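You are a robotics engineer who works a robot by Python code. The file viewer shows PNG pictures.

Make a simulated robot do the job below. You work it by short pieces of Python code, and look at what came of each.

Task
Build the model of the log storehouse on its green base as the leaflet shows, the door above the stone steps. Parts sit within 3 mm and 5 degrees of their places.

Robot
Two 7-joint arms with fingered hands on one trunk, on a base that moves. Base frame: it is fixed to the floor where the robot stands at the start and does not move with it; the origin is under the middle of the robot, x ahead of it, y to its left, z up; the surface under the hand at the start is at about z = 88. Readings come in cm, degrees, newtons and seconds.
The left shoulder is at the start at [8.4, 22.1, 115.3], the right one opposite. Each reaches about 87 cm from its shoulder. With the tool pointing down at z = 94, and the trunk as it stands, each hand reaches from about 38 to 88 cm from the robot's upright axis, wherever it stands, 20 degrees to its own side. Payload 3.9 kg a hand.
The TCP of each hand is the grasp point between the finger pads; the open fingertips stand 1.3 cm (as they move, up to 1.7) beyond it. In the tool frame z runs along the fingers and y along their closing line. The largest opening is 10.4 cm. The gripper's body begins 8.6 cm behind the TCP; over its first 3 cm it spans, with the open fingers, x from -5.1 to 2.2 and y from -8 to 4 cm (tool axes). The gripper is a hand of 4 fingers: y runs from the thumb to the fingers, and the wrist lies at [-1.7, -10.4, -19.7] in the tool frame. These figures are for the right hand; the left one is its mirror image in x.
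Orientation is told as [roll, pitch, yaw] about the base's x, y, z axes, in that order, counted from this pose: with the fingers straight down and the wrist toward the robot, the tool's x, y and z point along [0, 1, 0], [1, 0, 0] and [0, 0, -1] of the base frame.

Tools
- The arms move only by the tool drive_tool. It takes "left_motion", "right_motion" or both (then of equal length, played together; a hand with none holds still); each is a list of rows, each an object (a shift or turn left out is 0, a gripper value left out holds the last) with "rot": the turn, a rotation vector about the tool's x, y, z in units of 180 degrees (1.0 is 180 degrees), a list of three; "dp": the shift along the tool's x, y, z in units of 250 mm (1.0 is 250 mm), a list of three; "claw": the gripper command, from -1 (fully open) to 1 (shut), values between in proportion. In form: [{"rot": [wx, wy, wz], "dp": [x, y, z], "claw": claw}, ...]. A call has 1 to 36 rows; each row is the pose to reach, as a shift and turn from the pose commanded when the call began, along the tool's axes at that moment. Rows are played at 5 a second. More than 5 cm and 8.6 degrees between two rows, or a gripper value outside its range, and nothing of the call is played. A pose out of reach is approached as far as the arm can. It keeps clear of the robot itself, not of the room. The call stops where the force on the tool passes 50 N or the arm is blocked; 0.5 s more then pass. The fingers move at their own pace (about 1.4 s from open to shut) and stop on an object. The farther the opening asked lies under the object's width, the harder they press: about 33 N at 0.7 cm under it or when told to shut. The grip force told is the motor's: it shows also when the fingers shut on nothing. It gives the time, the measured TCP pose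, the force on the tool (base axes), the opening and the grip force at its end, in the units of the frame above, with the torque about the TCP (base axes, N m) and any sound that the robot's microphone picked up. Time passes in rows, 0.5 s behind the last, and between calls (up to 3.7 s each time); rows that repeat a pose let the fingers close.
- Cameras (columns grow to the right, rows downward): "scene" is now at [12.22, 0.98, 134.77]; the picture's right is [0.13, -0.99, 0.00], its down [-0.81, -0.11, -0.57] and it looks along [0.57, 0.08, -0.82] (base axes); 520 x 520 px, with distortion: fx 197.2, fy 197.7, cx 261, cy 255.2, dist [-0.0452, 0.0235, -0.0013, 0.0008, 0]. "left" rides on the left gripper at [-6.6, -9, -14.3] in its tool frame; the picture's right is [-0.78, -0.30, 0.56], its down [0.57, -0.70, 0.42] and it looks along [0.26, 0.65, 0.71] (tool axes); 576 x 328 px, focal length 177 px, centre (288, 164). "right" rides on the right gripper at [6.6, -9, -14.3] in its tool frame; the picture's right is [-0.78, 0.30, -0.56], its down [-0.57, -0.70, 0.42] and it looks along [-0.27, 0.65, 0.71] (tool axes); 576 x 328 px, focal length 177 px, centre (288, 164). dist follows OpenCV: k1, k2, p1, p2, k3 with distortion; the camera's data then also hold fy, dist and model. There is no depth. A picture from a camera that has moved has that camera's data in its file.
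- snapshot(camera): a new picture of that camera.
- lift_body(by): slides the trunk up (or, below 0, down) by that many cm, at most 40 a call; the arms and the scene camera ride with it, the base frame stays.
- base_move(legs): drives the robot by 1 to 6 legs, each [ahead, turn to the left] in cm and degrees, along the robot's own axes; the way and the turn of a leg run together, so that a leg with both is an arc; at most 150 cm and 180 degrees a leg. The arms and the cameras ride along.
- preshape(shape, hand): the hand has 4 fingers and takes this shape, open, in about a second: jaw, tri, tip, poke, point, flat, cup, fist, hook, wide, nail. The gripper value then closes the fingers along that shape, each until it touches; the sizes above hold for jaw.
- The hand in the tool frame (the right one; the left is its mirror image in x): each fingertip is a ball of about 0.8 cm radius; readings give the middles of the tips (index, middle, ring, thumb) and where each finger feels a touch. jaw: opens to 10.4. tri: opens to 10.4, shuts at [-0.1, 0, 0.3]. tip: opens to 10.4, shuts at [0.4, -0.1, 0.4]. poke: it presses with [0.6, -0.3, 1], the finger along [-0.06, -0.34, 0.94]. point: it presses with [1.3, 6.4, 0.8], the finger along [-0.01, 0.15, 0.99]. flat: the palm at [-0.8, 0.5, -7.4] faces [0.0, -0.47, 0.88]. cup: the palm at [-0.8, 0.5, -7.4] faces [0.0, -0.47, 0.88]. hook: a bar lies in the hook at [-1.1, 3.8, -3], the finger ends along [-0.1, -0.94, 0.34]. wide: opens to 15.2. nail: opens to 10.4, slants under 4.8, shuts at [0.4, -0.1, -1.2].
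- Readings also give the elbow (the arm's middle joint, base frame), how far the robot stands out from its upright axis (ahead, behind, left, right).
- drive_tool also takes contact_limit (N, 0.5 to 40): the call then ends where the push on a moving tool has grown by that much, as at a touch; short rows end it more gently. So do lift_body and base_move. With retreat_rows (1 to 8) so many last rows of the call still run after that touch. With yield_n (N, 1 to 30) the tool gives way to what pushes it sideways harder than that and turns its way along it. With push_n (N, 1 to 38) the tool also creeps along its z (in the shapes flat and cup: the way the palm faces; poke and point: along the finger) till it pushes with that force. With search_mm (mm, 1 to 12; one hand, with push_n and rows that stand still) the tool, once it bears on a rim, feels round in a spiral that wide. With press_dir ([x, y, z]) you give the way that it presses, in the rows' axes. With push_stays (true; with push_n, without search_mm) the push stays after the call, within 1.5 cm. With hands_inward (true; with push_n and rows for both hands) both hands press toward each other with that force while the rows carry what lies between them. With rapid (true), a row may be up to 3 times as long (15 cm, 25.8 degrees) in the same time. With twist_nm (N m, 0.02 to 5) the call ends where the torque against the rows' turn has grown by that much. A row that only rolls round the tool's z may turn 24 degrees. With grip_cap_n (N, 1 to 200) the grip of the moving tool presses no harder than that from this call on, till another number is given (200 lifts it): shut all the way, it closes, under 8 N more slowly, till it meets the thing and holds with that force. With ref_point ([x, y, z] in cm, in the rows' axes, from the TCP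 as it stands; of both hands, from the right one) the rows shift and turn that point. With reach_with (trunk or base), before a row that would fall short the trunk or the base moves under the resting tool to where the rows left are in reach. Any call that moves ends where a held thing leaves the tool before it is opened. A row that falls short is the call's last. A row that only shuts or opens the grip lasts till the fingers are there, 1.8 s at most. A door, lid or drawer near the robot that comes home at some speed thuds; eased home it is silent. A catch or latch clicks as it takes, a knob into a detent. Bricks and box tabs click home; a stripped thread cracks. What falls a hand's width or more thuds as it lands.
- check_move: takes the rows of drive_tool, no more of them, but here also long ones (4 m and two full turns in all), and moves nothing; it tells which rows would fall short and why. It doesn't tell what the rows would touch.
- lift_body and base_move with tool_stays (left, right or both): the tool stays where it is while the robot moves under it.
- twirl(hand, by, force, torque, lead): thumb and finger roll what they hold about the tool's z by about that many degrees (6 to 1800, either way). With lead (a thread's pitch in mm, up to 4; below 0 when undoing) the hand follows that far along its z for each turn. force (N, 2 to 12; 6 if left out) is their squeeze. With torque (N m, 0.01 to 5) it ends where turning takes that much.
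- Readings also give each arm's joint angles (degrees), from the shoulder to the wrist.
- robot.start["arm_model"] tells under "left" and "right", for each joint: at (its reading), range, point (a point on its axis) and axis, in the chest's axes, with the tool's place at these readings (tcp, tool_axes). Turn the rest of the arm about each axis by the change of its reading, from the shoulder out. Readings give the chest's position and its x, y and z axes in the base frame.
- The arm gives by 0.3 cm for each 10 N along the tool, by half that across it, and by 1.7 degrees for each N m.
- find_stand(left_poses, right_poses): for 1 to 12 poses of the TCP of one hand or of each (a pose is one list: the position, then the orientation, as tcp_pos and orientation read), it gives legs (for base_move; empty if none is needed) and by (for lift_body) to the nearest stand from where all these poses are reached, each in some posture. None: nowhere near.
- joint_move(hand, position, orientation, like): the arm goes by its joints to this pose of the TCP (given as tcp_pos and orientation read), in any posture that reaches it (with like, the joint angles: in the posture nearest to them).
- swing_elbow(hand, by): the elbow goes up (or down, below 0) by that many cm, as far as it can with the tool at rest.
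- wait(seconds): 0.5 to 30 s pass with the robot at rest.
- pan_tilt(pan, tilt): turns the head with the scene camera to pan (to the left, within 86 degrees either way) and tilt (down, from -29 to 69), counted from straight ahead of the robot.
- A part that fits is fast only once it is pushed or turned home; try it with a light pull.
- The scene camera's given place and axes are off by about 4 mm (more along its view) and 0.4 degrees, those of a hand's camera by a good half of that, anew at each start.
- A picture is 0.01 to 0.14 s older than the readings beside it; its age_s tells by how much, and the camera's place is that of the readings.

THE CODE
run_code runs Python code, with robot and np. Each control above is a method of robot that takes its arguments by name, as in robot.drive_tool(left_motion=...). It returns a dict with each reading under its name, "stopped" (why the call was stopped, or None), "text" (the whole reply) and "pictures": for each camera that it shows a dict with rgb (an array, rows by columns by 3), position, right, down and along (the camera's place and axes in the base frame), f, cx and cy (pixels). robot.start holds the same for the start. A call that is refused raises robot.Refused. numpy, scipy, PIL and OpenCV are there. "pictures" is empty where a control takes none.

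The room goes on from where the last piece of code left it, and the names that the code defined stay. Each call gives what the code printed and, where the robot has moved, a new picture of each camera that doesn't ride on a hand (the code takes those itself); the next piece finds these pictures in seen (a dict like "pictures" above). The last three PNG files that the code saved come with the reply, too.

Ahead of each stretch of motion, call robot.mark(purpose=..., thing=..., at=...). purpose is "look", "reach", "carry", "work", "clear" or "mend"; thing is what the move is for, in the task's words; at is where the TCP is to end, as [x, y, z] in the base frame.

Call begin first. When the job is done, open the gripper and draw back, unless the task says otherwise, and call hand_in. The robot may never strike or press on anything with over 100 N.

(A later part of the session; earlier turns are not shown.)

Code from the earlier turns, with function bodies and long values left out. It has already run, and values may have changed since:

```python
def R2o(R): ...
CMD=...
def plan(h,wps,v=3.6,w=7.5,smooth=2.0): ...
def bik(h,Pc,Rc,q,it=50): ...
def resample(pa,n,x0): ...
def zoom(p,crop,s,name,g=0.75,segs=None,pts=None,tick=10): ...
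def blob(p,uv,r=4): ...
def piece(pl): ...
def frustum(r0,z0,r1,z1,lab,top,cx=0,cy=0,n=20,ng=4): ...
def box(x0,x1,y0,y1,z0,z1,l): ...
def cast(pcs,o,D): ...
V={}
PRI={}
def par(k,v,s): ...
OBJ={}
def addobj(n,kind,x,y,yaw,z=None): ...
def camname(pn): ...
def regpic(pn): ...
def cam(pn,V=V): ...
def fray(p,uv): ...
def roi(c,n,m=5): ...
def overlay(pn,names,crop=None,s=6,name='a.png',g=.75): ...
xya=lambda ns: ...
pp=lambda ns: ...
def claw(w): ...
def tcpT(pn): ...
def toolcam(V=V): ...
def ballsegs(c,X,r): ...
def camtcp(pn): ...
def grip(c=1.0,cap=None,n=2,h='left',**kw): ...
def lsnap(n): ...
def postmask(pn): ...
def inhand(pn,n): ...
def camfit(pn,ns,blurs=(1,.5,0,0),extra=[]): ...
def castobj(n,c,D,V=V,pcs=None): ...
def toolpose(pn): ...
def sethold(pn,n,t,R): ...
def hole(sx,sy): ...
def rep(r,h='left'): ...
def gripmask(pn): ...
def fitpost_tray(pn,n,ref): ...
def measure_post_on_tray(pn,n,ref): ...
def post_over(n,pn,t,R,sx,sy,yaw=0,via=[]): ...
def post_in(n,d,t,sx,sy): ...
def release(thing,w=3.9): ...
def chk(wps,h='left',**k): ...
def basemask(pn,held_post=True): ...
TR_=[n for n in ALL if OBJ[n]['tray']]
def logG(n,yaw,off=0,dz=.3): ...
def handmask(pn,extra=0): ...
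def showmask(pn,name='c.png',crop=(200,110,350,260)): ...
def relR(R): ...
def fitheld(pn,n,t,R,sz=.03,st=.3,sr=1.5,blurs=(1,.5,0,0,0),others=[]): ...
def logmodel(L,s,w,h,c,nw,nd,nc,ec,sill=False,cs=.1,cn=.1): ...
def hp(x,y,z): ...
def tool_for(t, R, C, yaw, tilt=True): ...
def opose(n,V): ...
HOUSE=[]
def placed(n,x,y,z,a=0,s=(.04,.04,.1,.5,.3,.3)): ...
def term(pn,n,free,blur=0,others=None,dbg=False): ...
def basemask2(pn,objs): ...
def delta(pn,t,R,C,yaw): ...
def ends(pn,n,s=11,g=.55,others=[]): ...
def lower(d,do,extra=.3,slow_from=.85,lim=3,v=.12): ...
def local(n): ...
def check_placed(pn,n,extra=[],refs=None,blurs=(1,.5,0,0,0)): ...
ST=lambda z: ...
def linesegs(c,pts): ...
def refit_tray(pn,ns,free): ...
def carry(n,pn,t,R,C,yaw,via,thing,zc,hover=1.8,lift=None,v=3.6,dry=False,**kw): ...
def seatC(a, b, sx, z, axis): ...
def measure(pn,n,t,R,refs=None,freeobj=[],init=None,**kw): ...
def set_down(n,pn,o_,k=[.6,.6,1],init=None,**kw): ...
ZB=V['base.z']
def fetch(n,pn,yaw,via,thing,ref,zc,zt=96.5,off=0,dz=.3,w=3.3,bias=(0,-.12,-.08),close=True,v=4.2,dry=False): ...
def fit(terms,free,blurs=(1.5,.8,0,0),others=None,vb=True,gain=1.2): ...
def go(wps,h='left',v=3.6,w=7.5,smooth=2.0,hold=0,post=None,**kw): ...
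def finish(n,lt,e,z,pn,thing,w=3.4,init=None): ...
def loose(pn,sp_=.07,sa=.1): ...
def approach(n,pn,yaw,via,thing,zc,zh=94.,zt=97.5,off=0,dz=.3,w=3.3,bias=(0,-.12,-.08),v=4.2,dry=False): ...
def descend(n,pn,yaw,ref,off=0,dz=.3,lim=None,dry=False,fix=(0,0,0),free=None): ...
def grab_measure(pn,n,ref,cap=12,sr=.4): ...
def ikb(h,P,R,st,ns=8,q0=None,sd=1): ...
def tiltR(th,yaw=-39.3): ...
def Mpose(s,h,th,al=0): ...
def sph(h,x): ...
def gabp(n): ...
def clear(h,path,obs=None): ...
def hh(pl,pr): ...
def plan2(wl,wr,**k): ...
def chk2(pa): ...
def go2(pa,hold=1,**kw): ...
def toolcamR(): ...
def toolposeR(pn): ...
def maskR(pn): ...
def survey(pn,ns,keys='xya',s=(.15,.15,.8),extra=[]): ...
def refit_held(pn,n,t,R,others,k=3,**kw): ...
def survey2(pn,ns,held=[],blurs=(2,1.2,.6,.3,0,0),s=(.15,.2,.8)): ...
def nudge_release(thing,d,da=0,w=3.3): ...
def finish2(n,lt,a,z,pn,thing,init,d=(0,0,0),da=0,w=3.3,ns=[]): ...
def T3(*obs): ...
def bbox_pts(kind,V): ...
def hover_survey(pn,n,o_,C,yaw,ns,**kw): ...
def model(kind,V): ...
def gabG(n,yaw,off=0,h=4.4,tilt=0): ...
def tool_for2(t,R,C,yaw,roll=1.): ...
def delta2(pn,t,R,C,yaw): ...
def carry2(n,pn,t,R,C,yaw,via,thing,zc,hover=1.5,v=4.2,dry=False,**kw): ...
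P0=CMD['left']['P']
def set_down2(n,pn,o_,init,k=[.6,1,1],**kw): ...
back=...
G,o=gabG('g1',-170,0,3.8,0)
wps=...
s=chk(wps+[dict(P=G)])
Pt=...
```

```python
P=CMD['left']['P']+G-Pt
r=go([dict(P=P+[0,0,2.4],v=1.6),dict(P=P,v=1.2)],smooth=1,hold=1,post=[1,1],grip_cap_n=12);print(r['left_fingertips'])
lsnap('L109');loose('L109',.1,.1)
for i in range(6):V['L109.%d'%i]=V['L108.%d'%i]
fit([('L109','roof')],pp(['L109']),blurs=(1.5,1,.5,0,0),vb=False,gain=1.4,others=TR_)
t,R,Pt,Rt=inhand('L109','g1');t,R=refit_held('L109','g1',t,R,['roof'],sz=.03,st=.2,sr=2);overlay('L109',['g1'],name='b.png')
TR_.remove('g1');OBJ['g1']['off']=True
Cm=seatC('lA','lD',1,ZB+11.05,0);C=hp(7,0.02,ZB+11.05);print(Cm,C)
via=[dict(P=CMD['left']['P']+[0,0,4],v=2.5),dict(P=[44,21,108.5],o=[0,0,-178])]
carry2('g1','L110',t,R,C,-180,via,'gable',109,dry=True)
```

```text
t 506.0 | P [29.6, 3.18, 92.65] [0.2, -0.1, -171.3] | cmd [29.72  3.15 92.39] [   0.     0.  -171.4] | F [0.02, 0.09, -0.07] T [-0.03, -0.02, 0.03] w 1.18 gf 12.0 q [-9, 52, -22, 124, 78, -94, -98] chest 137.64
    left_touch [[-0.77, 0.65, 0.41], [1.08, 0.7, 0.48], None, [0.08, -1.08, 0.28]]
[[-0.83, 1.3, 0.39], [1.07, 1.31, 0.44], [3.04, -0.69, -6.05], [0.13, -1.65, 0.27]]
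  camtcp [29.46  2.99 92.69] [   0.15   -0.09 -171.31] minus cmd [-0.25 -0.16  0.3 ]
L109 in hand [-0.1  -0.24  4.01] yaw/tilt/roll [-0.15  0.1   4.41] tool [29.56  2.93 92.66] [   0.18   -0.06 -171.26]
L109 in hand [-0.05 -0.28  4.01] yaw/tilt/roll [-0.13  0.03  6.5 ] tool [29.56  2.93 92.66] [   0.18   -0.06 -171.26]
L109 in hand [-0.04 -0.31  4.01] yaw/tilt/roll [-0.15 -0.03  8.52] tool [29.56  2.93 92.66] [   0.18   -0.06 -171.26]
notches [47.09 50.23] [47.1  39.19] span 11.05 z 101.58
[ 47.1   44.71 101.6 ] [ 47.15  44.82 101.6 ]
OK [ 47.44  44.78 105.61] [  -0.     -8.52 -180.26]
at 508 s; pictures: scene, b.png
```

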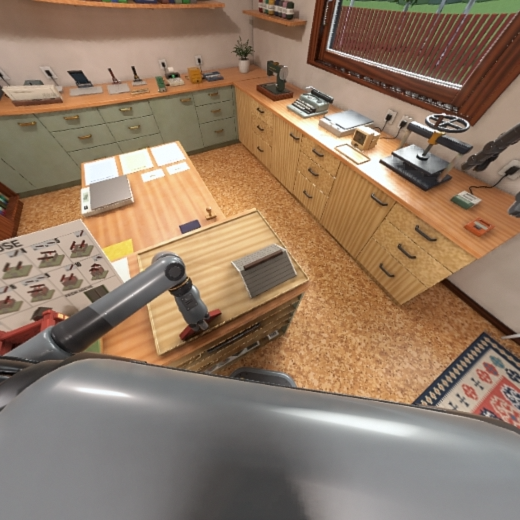

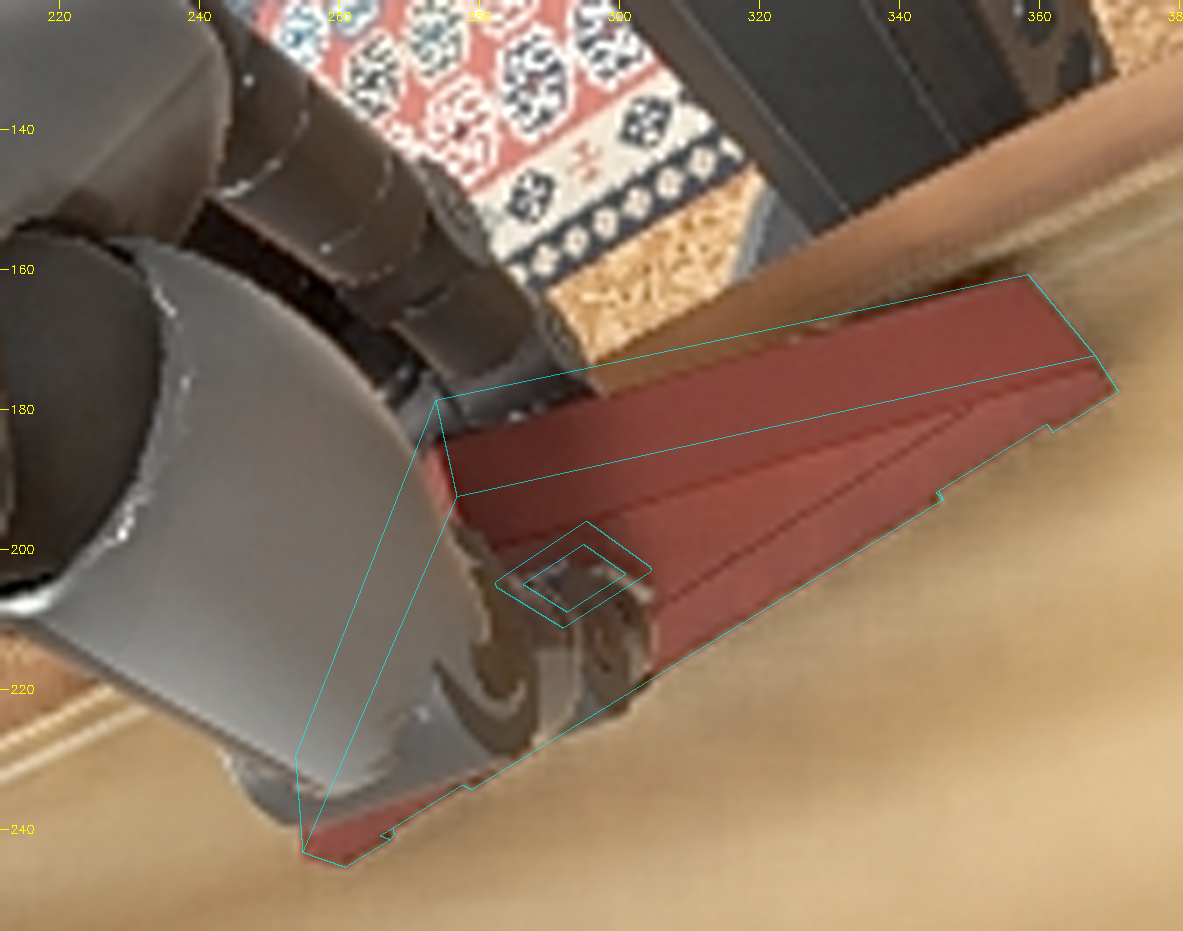

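```python
res=[]
for r0 in(-3,0,2):
    OBJ['g1']['tray']=False
    for k,v,s in zip('xyzrpa',(29.6,3.04,88.66,r0,0,99.2),(.3,.3,.03,2,.2,2)):par('g1.'+k,v,s)
    t,R,Pt,Rt=inhand('L109','g1');t,R=fitheld('L109','g1',t,R,sz=.03,st=.2,sr=2,blurs=(1,.6,.3,0,0,0),others=[]);res.append((t,R,term('L109','g1',['g1.x'],0,[])[3]));print(res[-1][2])
t,R,_=min(res,key=lambda x:x[2]);sethold('L109','g1',t,R);overlay('L109',['g1'],name='b.png')
```

```text
L109 in hand [-0.05 -0.32  4.  ] yaw/tilt/roll [-0.07  0.11  9.21] tool [29.56  2.93 92.66] [   0.18   -0.06 -171.26]
9.83028475320211
L109 in hand [-0.05 -0.23  4.  ] yaw/tilt/roll [-0.12  0.11  3.07] tool [29.56  2.93 92.66] [   0.18   -0.06 -171.26]
10.676974283470006
L109 in hand [-0.05 -0.18  4.  ] yaw/tilt/roll [-0.21  0.15 -1.21] tool [29.56  2.93 92.66] [   0.18   -0.06 -171.26]
10.458694642375322
at 508 s; pictures: b.png
```

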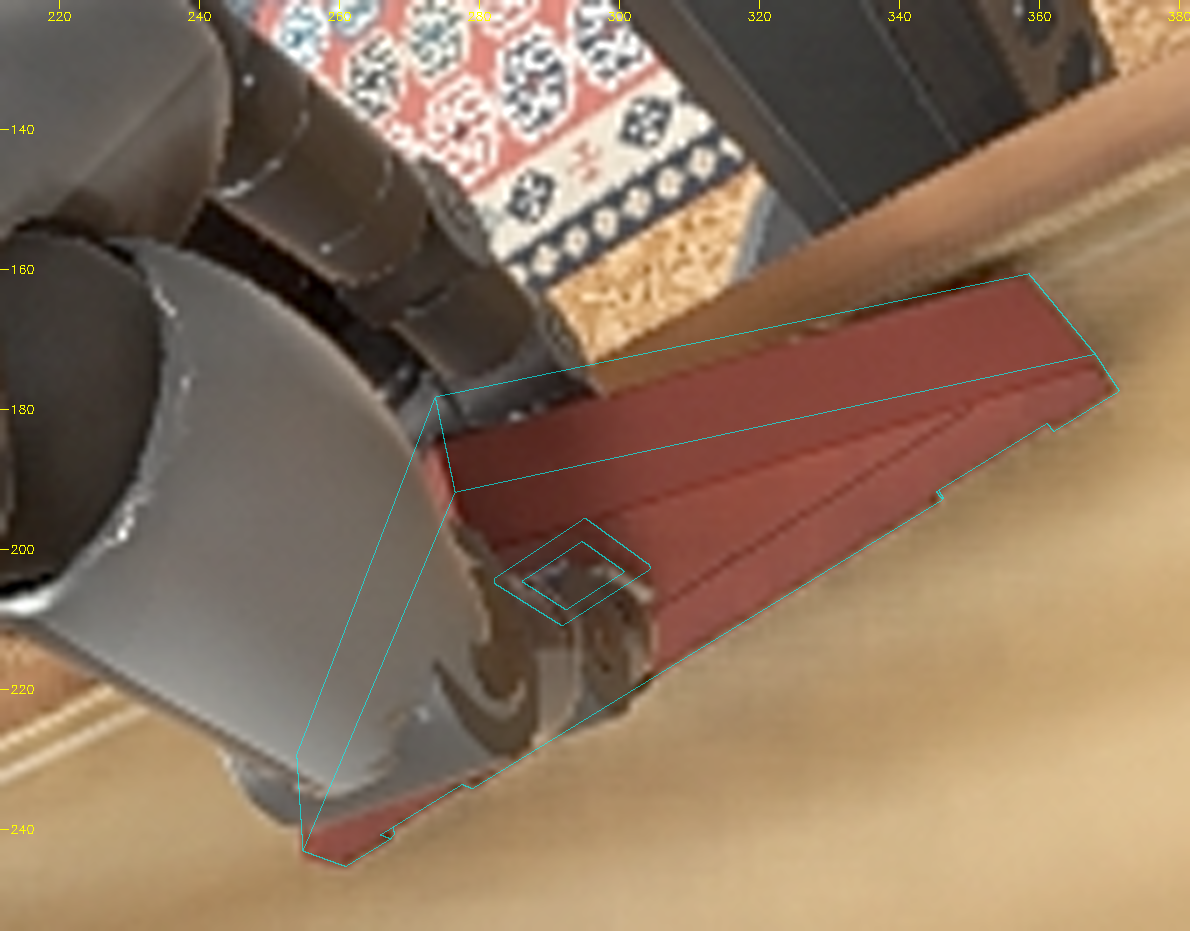

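```python
t,R=res[2][:2]
sethold('L109','g1',t,R);overlay('L109',['g1'])
import inspect
print(t,R,CMD)
```

```text
[-0.05 -0.18  4.  ] [[-1.    0.    0.  ]
 [ 0.    1.   -0.02]
 [-0.   -0.02 -1.  ]] {'left': {'P': array([29.72,  3.15, 92.39]), 'o': array([   0.  ,    0.  , -171.41]), 'c': 1.0}, 'right': {'P': array([ 10. , -52. , 137.5]), 'o': array([  0.,   0., -36.]), 'c': -1.0}}
at 508 s; pictures: a.png
```

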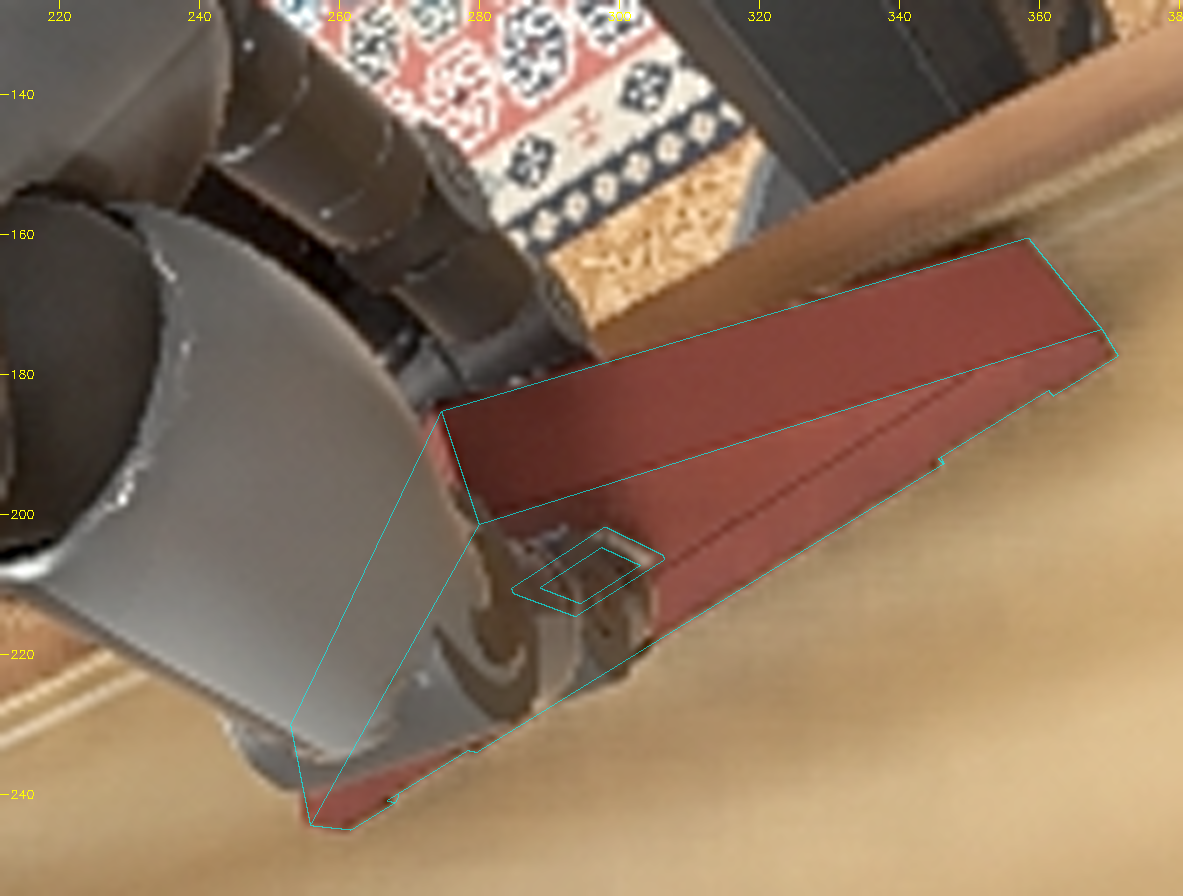

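```python
print(C,via)
o_=carry2('g1','L110',t,R,C,-180,via,'gable',109.5,hover=1.8,sr=.7)
```

```text
[ 47.15  44.82 101.6 ] [{'P': array([29.72,  3.15, 96.39]), 'v': 2.5}, {'P': [44, 21, 108.5], 'o': [0, 0, -178]}]
OK [ 46.88  44.78 105.59] [   0.14    1.21 -180.31]
t 514.3 | P [46.69, 45.05, 107.45] [0.2, 1.1, -180.0] | cmd [ 46.88  44.78 107.39] [   0.1    1.2 -180.3] | F [-0.1, -0.9, 0.1] T [0.02, 0.03, -0.03] w 1.17 gf 12.2 q [-45, 83, 28, 84, 99, -110, -167] chest 137.35
    left_touch [[-0.82, 0.71, 0.47], [1.05, 0.72, 0.41], None, [0.03, -1.1, 0.29]]
elbow [23.15, 41.93, 137.22] tips [[-0.8, 1.22, 0.41], [1.07, 1.31, 0.44], [2.99, -0.46, -6.54], [0.05, -1.73, 0.4]]
  camtcp [ 46.55  44.84 107.54] [   0.2     1.14 -180.03] minus cmd [-0.33  0.06  0.15]
camcorr [ 0.06 -0.1  -0.05 -0.13 -0.03 -0.04]
L110 in hand [-0.01 -0.2   3.99] yaw/tilt/roll [-0.28  0.14 -1.73] tool [ 46.56  44.93 107.58] [   0.23    1.21 -179.91]
delta [ 0.26 -0.11 -1.99] dori [-0.1   0.52 -0.47]
at 515 s; pictures: scene, a.png
```

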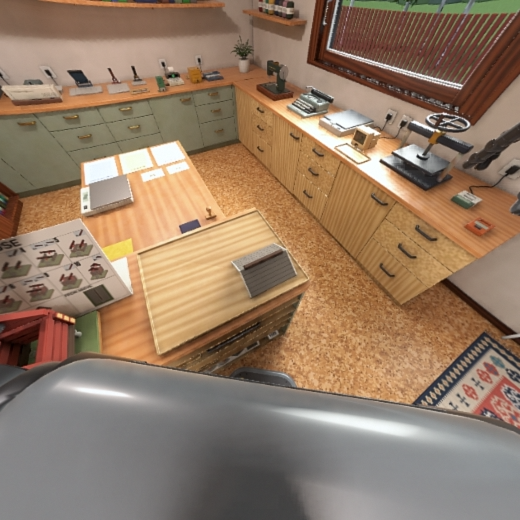

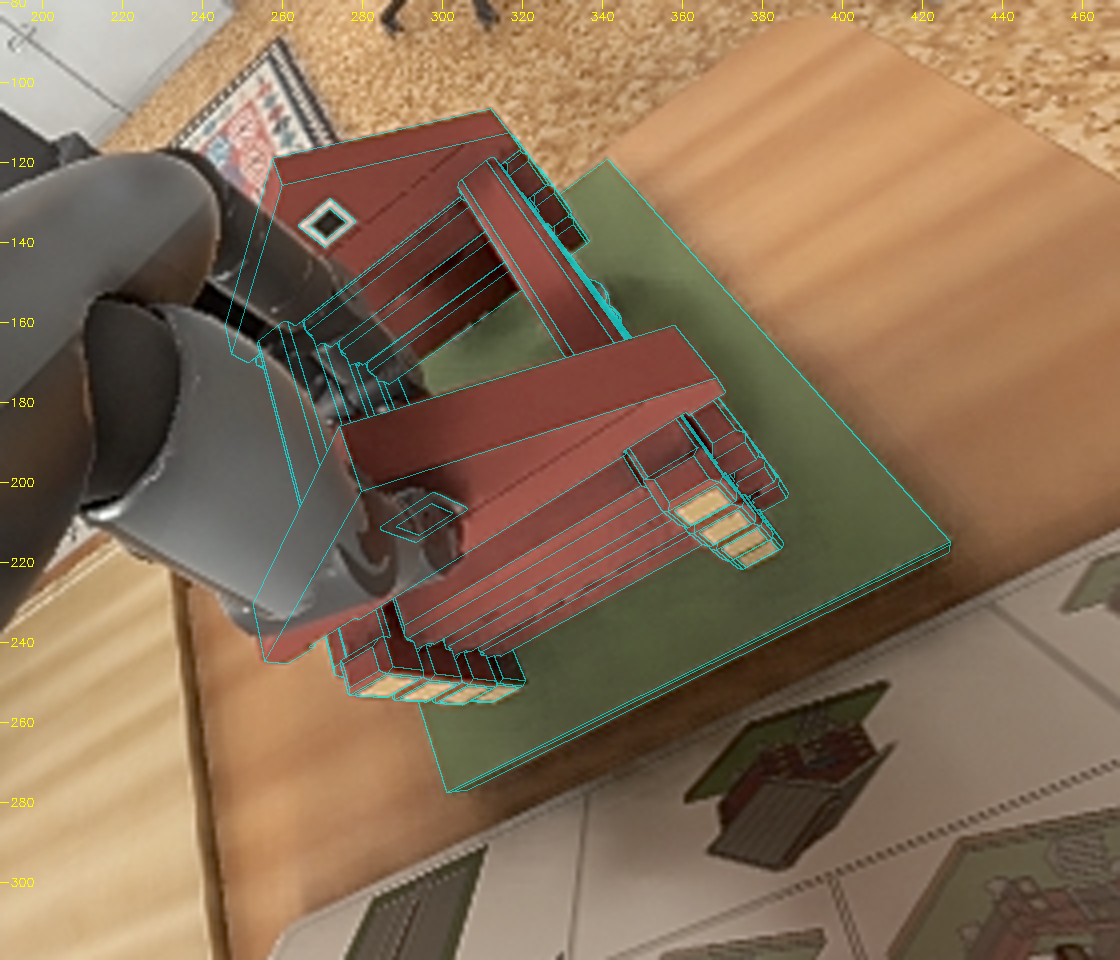

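```python
keepV=dict(V);keepP=dict(PRI)
for n in ['lA','lD','sC','g2','d3']:local(n)
print('---')
survey2('L110',['lA','lD','sC','g2','d3'],held=['g1'],blurs=(1,.6,.3,0,0),s=(.1,.15,.6))
local('g1')
overlay('L110',['base']+HOUSE+['g1'],(240,95,400,265),7,'a.png');zoom(cam('L110'),(240,95,400,265),7,'b.png')
```

```text
lA on base [-0.07  5.43 11.03] rpy [0.   0.   0.09]
lD on base [-0.04 -5.63 11.03] rpy [0.   0.   0.17]
sC on base [ 7.   -0.04  9.83] rpy [ 0.    0.   89.98]
g2 on base [-6.99 -0.16 11.05] rpy [ 0.    0.   90.12]
d3 on base [-6.93 -0.08  9.83] rpy [ 0.   0.  89.8]
---
lA on base [-0.03  5.38 11.03] rpy [0.   0.   0.12]
lD on base [-0.02 -5.63 11.03] rpy [0.   0.   0.27]
sC on base [ 7.01 -0.04  9.83] rpy [ 0.    0.   89.61]
g2 on base [-6.94 -0.11 11.05] rpy [ 0.   0.  90.2]
d3 on base [-6.96 -0.12  9.83] rpy [ 0.   0.  89.9]
g1 on base [ 6.7   0.12 13.04] rpy [ 0.52  0.1  90.47]
at 515 s; pictures: a.png, b.png
```

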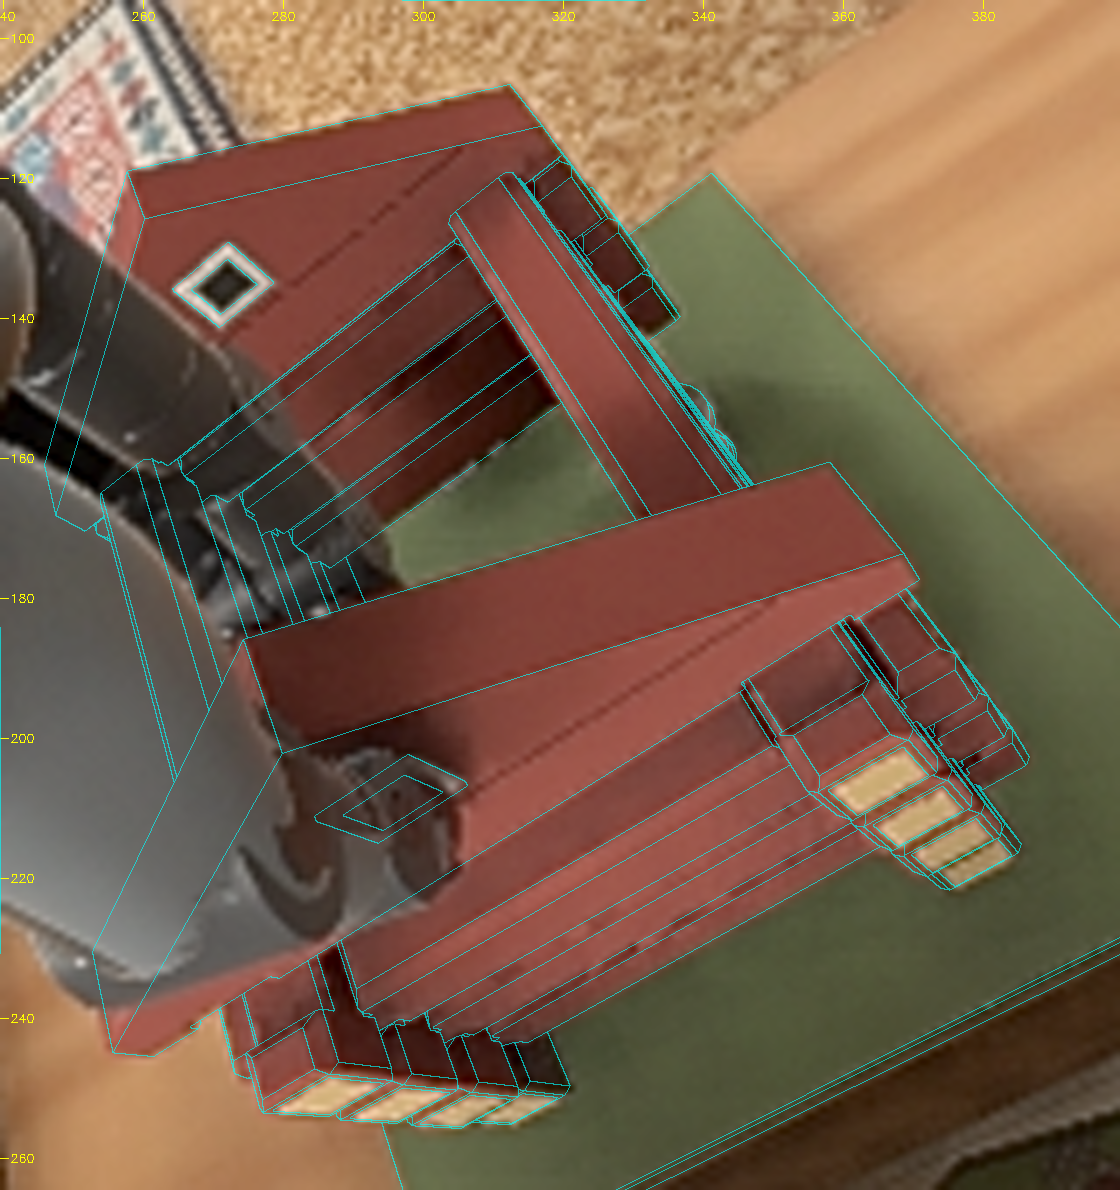

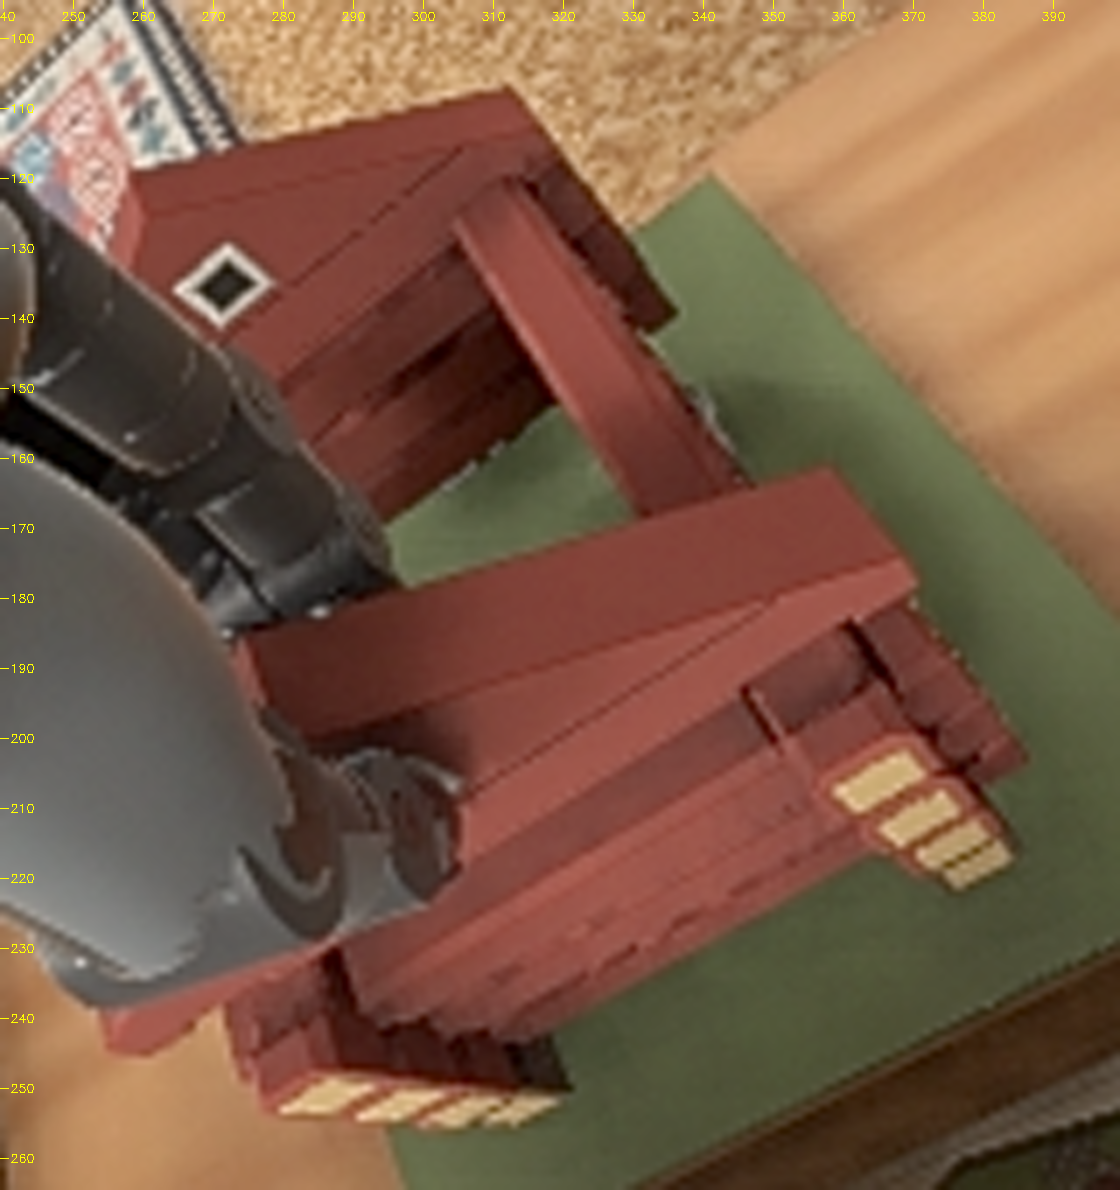

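```python
o2=(o_[0],o_[1],o_[2]+np.array([0.02,-0.05,0]),o_[3])
t2,R2,lt,e=set_down2('g1','L111',o2,'L110',slow_from=.8,v=.15,lim=3)
```

```text
t 519.7 | P [46.91, 44.74, 105.47] [0.5, 1.6, 179.6] | cmd [ 47.16  44.62 105.47] [   0.1    1.7 -180.8] | F [-0.2, 0.5, -0.2] T [-0.01, -0.02, 0.04] w 0.96 gf 12.0 q [-42, 83, 22, 83, 99, -107, -168] chest 137.43
   STOP: stopped in row 12 (left hand): the force on the tool changed by as much as was asked; the commanded pose now lies on the row's line, as far along as the tool got
    left_touch [[-0.73, 0.81, 0.4], [1.11, 0.64, 0.33], None, [-0.03, -1.13, 0.29]]
height above seat 0.07
tips [[-0.8, 1.22, 0.41], [1.07, 1.31, 0.44], [2.99, -0.46, -6.54], [0.05, -1.73, 0.4]]
  camtcp [ 46.61  44.63 105.54] [   0.48    1.54 -180.38] minus cmd [-0.55  0.01  0.07]
camcorr [ 0.1   0.13 -0.06 -0.02 -0.02 -0.09]
L111 in hand [-0.05 -0.12  4.  ] yaw/tilt/roll [-0.3   0.16 -2.83] tool [ 46.78  44.65 105.47] [  0.45   1.52 179.7 ]
g1 on base [ 6.85 -0.13 10.93] rpy [ 1.31  0.3  90.1 ]
at 520 s; pictures: scene, a.png, b.png
```

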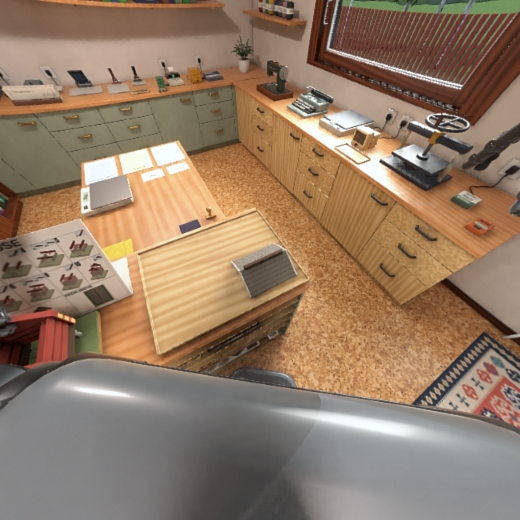

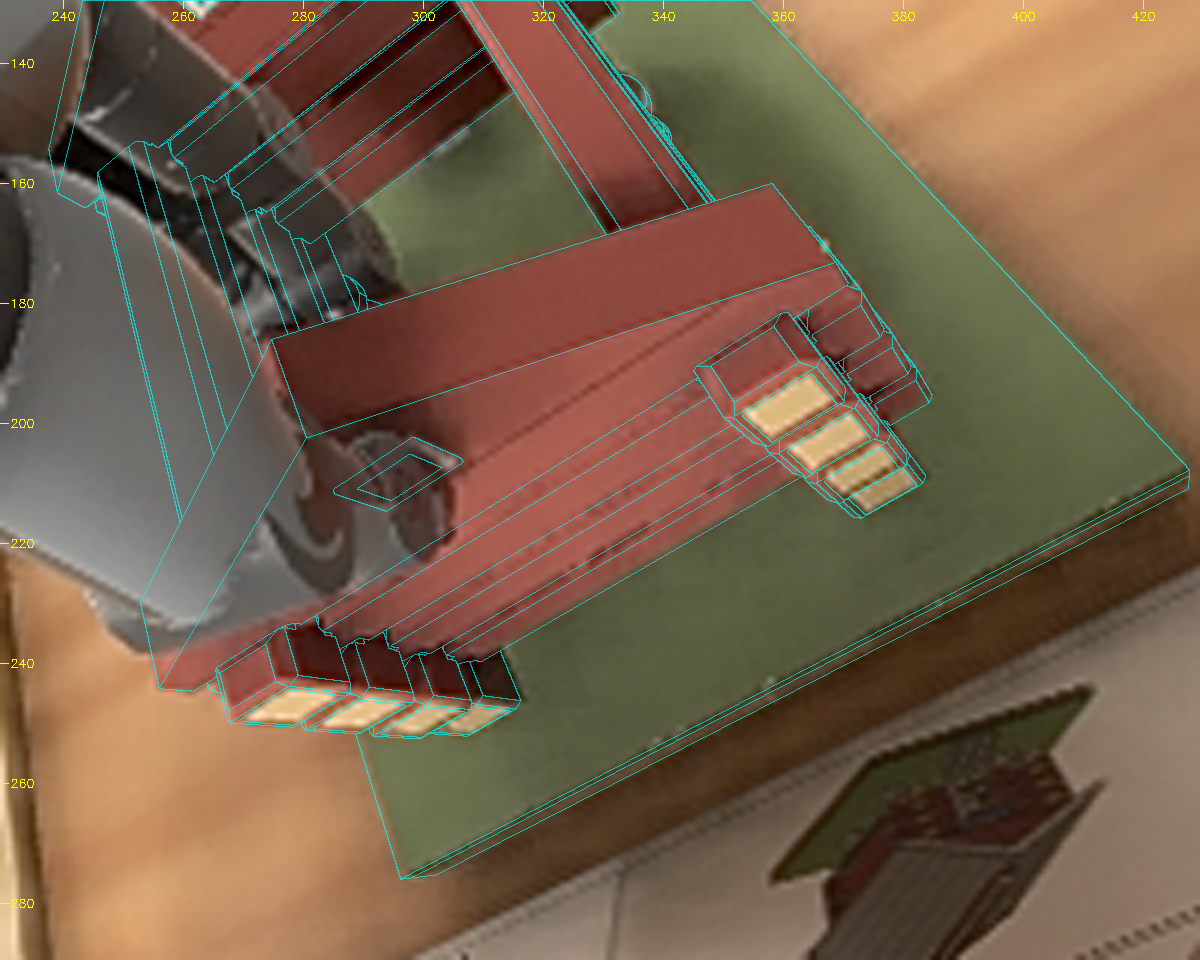

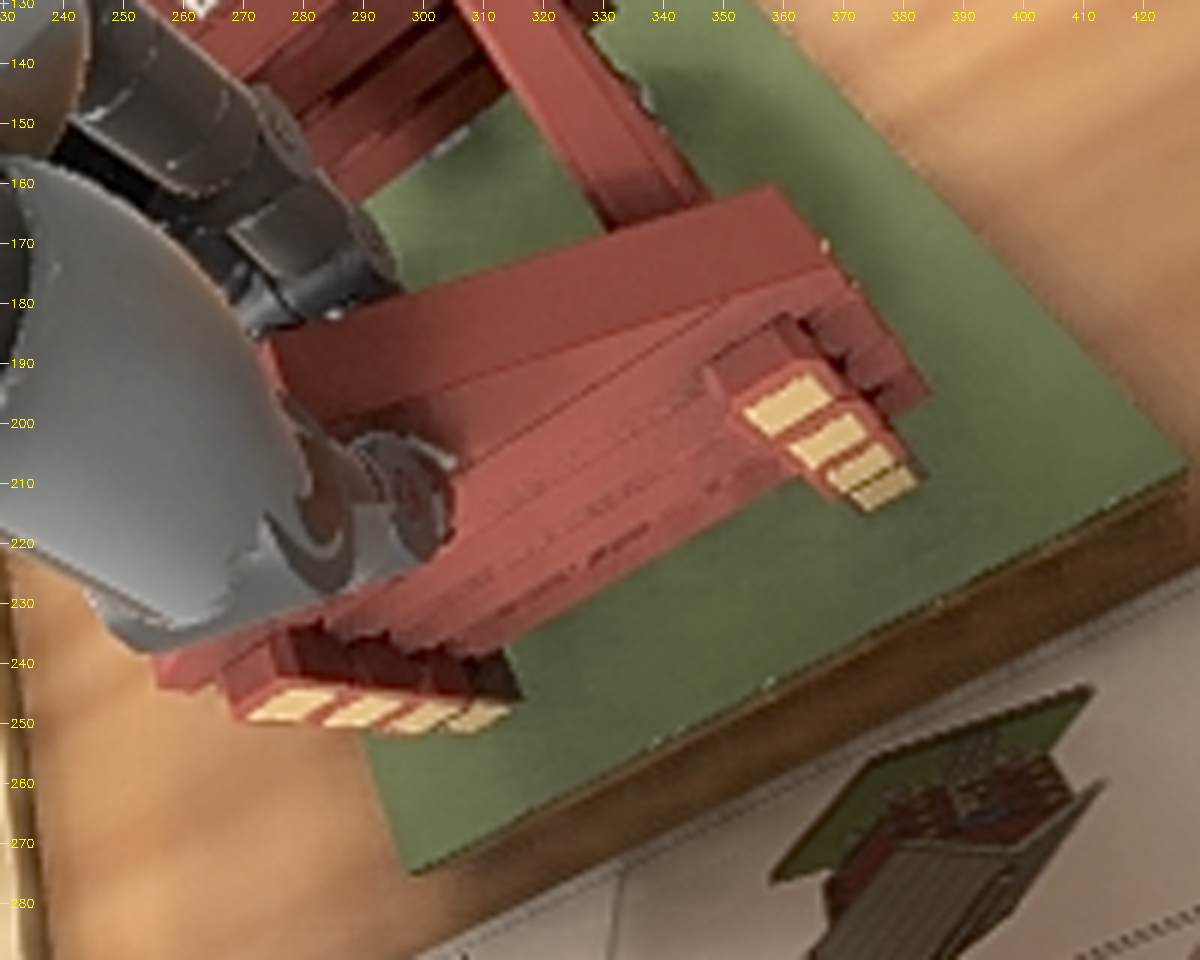

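```python
finish2('g1',lt,90,11.05,'L112','gable','L111',d=(0.1,0.06,0),w=3.5,ns=['lA','lD','sC','g2'])
```

```text
t 522.4 | P [47.07, 44.78, 105.44] [0.5, 1.6, 179.6] | cmd [ 47.26  44.68 105.47] [   0.1    1.7 -180.8] | F [-0.25, -0.2, 0.56] T [-0.02, -0.01, -0.03] w 3.32 gf 0.1 q [-42, 85, 21, 82, 101, -106, -168] chest 137.31
  camtcp [ 47.05  44.54 105.38] [   0.53    1.43 -180.55] minus cmd [-0.21 -0.14 -0.09]
g1 on base [ 6.82 -0.14 11.02] rpy [ 0.27 -0.35 90.71]
g1 on base [ 6.76 -0.16 11.05] rpy [ 0.    0.   91.56]
lA on base [-0.08  5.37 11.03] rpy [0.   0.   0.02]
lD on base [ 0.06 -5.62 11.03] rpy [0.   0.   0.31]
sC on base [ 7.03 -0.05  9.83] rpy [ 0.   0.  89.7]
g2 on base [-6.86 -0.1  11.05] rpy [ 0.    0.   90.03]
at 523 s; pictures: scene, c.png
```

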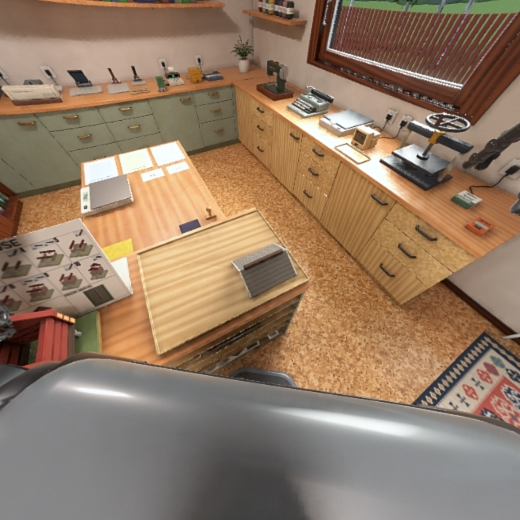

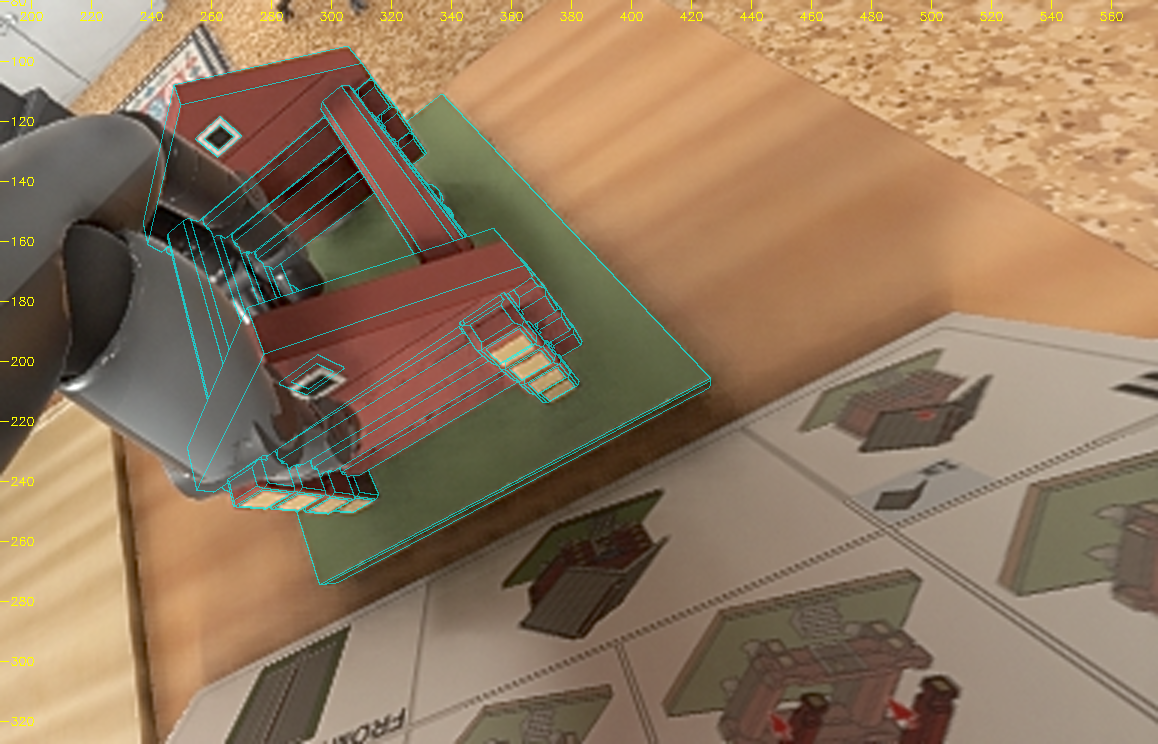

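```python
for x0 in (7.0,7.15,7.3):
    HOUSE.remove('g1') if 'g1' in HOUSE else None
    placed('g1',x0,-0.05,11.05,90,s=(.2,.2,.1,1.5,.4,.8))
    for bl in ((1,.6),(.3,0,0)):
        basemask2('L112',HOUSE)
        fit([('L112','g1')],['g1.'+k for k in 'xyzrpa'],blurs=bl,vb=False,gain=1.3,others=HOUSE)
    local('g1')
print(HOUSE)
overlay('L112',['base']+HOUSE,(240,130,400,265),7,'a.png');zoom(cam('L112'),(240,130,400,265),7,'b.png');zoom(cam('L111'),(240,130,400,265),7,'c.png')
```

```text
g1 on base [ 7.01 -0.15 11.07] rpy [ 1.71 -0.01 89.14]
g1 on base [ 7.07 -0.14 11.07] rpy [ 1.05  0.   89.13]
g1 on base [ 7.09 -0.14 11.09] rpy [ 0.87 -0.02 89.17]
['p1', 'p2', 'p3', 'p4', 'sill1', 'sill2', 'd1', 'sA', 'lE', 'lB', 'd2', 'sB', 'lF', 'lC', 'd3', 'sC', 'lA', 'lD', 'g2', 'g1']
at 523 s; pictures: a.png, b.png, c.png
```

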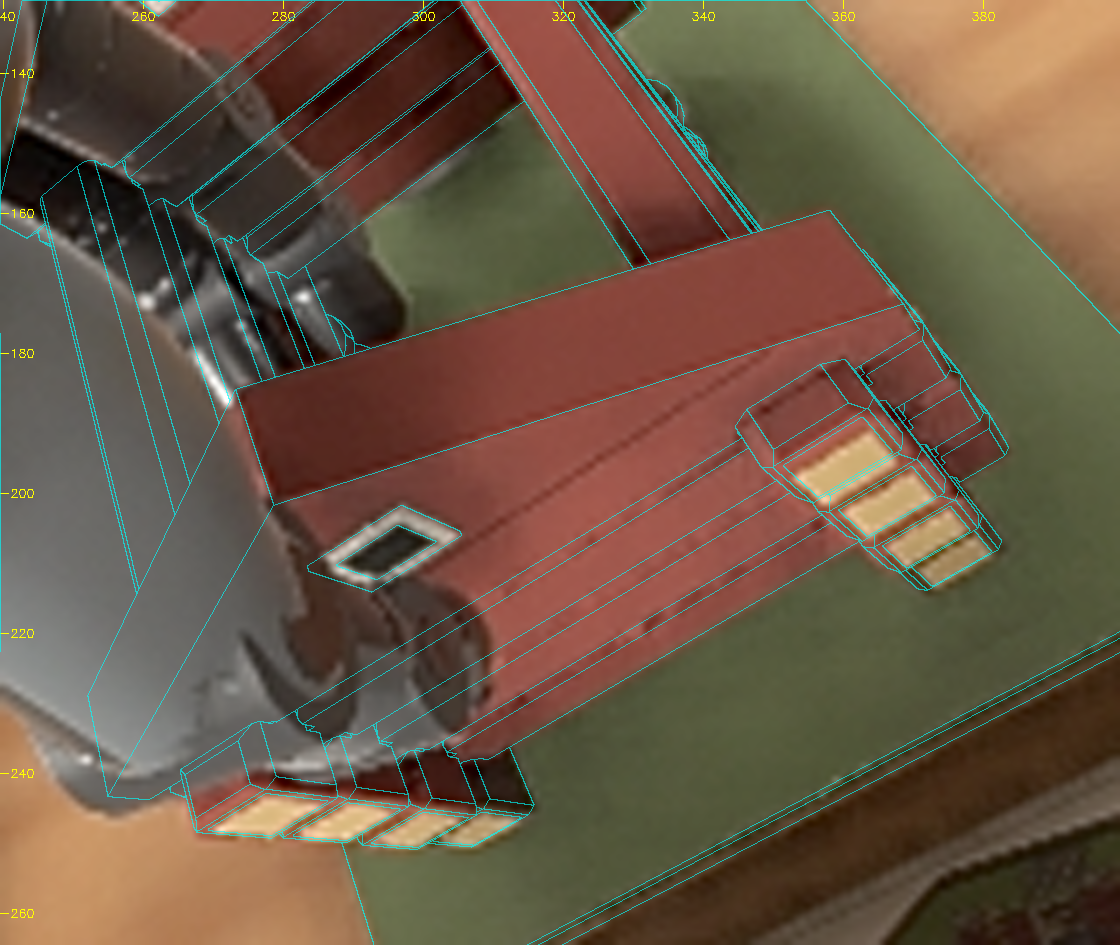

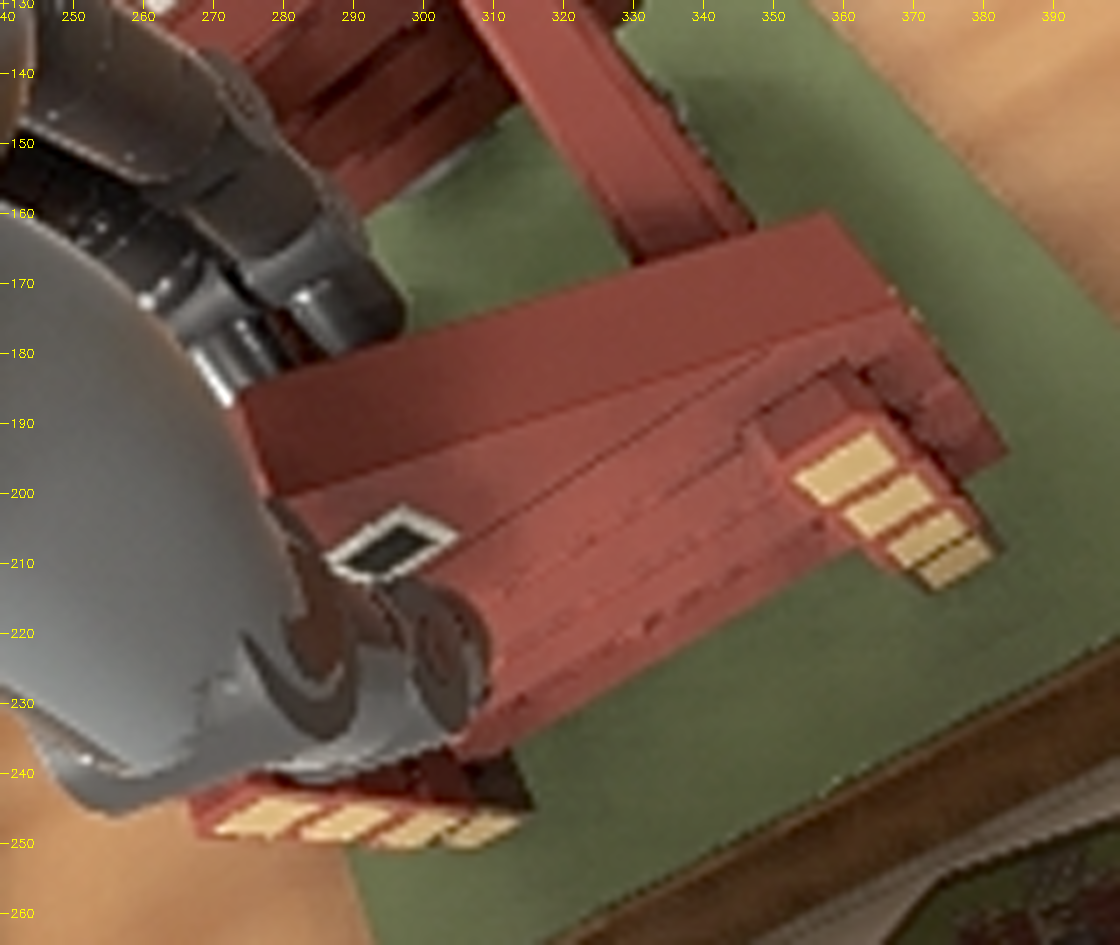

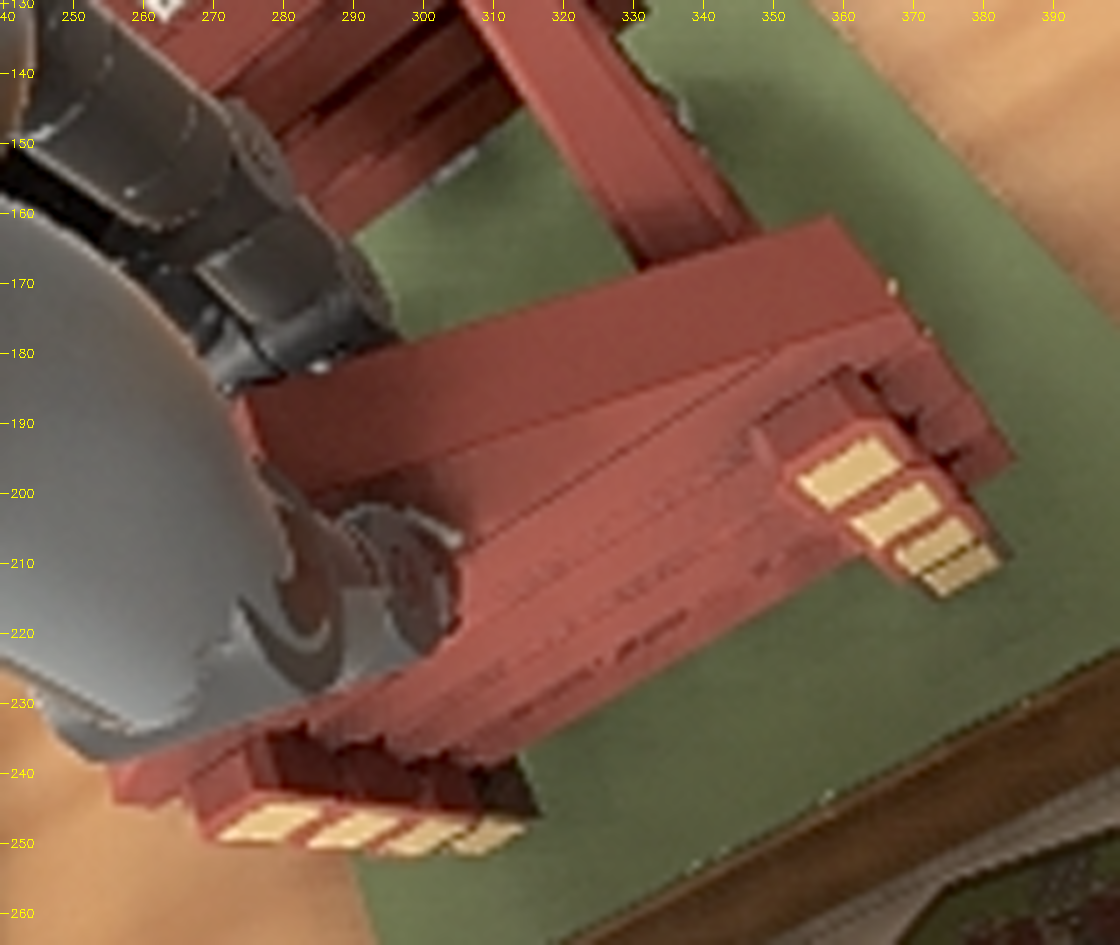

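```python
placed_ok=True
print(opose('roof'))
P0=CMD['left']['P'].copy()
G=np.array([38.83,-26.06,96.1])
for yw in (0,-180):
    wps=[dict(P=P0+[0,0,6.5],v=2.5),dict(P=[45,21,111.5],o=[0,0,-180 if yw else -125]),dict(P=[42,-5,108],o=[0,0,-180 if yw else -60]),dict(P=G+[0,0,7],o=[0,0,yw]),dict(P=G+[0,0,3.5]),dict(P=G)]
    back=[dict(P=G+[0,0,5]),dict(P=[42,-5,111],o=[0,0,(yw*2-90)/3]),dict(P=[40.15,22,117],o=[0,0,(yw-180)/3]),dict(P=[40.15,44.8,117],o=[0,0,-90]),dict(P=[40.15,44.8,109.5])]
    print(yw,chk(wps),'|',chk(wps+back))
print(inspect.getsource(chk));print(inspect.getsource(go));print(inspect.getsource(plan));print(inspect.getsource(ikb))
```

```text
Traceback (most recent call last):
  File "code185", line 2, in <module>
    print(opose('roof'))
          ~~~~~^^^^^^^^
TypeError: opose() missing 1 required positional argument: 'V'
at 523 s; pictures: none, as the robot has not moved
```

```python
print(opose('roof',V))
P0=CMD['left']['P'].copy()
G=np.array([38.83,-26.06,96.1])
for yw in (0,-180):
    wps=[dict(P=P0+[0,0,6.5],v=2.5),dict(P=[45,21,111.5],o=[0,0,-180 if yw else -125]),dict(P=[42,-5,108],o=[0,0,-180 if yw else -60]),dict(P=G+[0,0,7],o=[0,0,yw]),dict(P=G+[0,0,3.5]),dict(P=G)]
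    back=[dict(P=G+[0,0,5]),dict(P=[42,-5,111],o=[0,0,(yw*2-90)/3]),dict(P=[40.15,22,117],o=[0,0,(yw-180)/3]),dict(P=[40.15,44.8,117],o=[0,0,-90]),dict(P=[40.15,44.8,109.5])]
    try:print(yw,chk(wps),'|',chk(wps+back))
    except Exception as e:print(e)
```

```text
(array([[-0., -1.,  0.],
       [ 1., -0.,  0.],
       [ 0.,  0.,  1.]]), array([ 38.83, -26.06,  88.65]))
0 OK | 36 rows: row 26, 27, 28, 29, 30, 31, 32, 33, 34, 35, 36 (row 26: the arm would meet the robot's body; short by 5.7 cm and 6.0 degrees; another posture of the arm reaches the last pose; with reach_with the robot looks for a place from which
-180 OK | OK
at 526 s; pictures: scene
```

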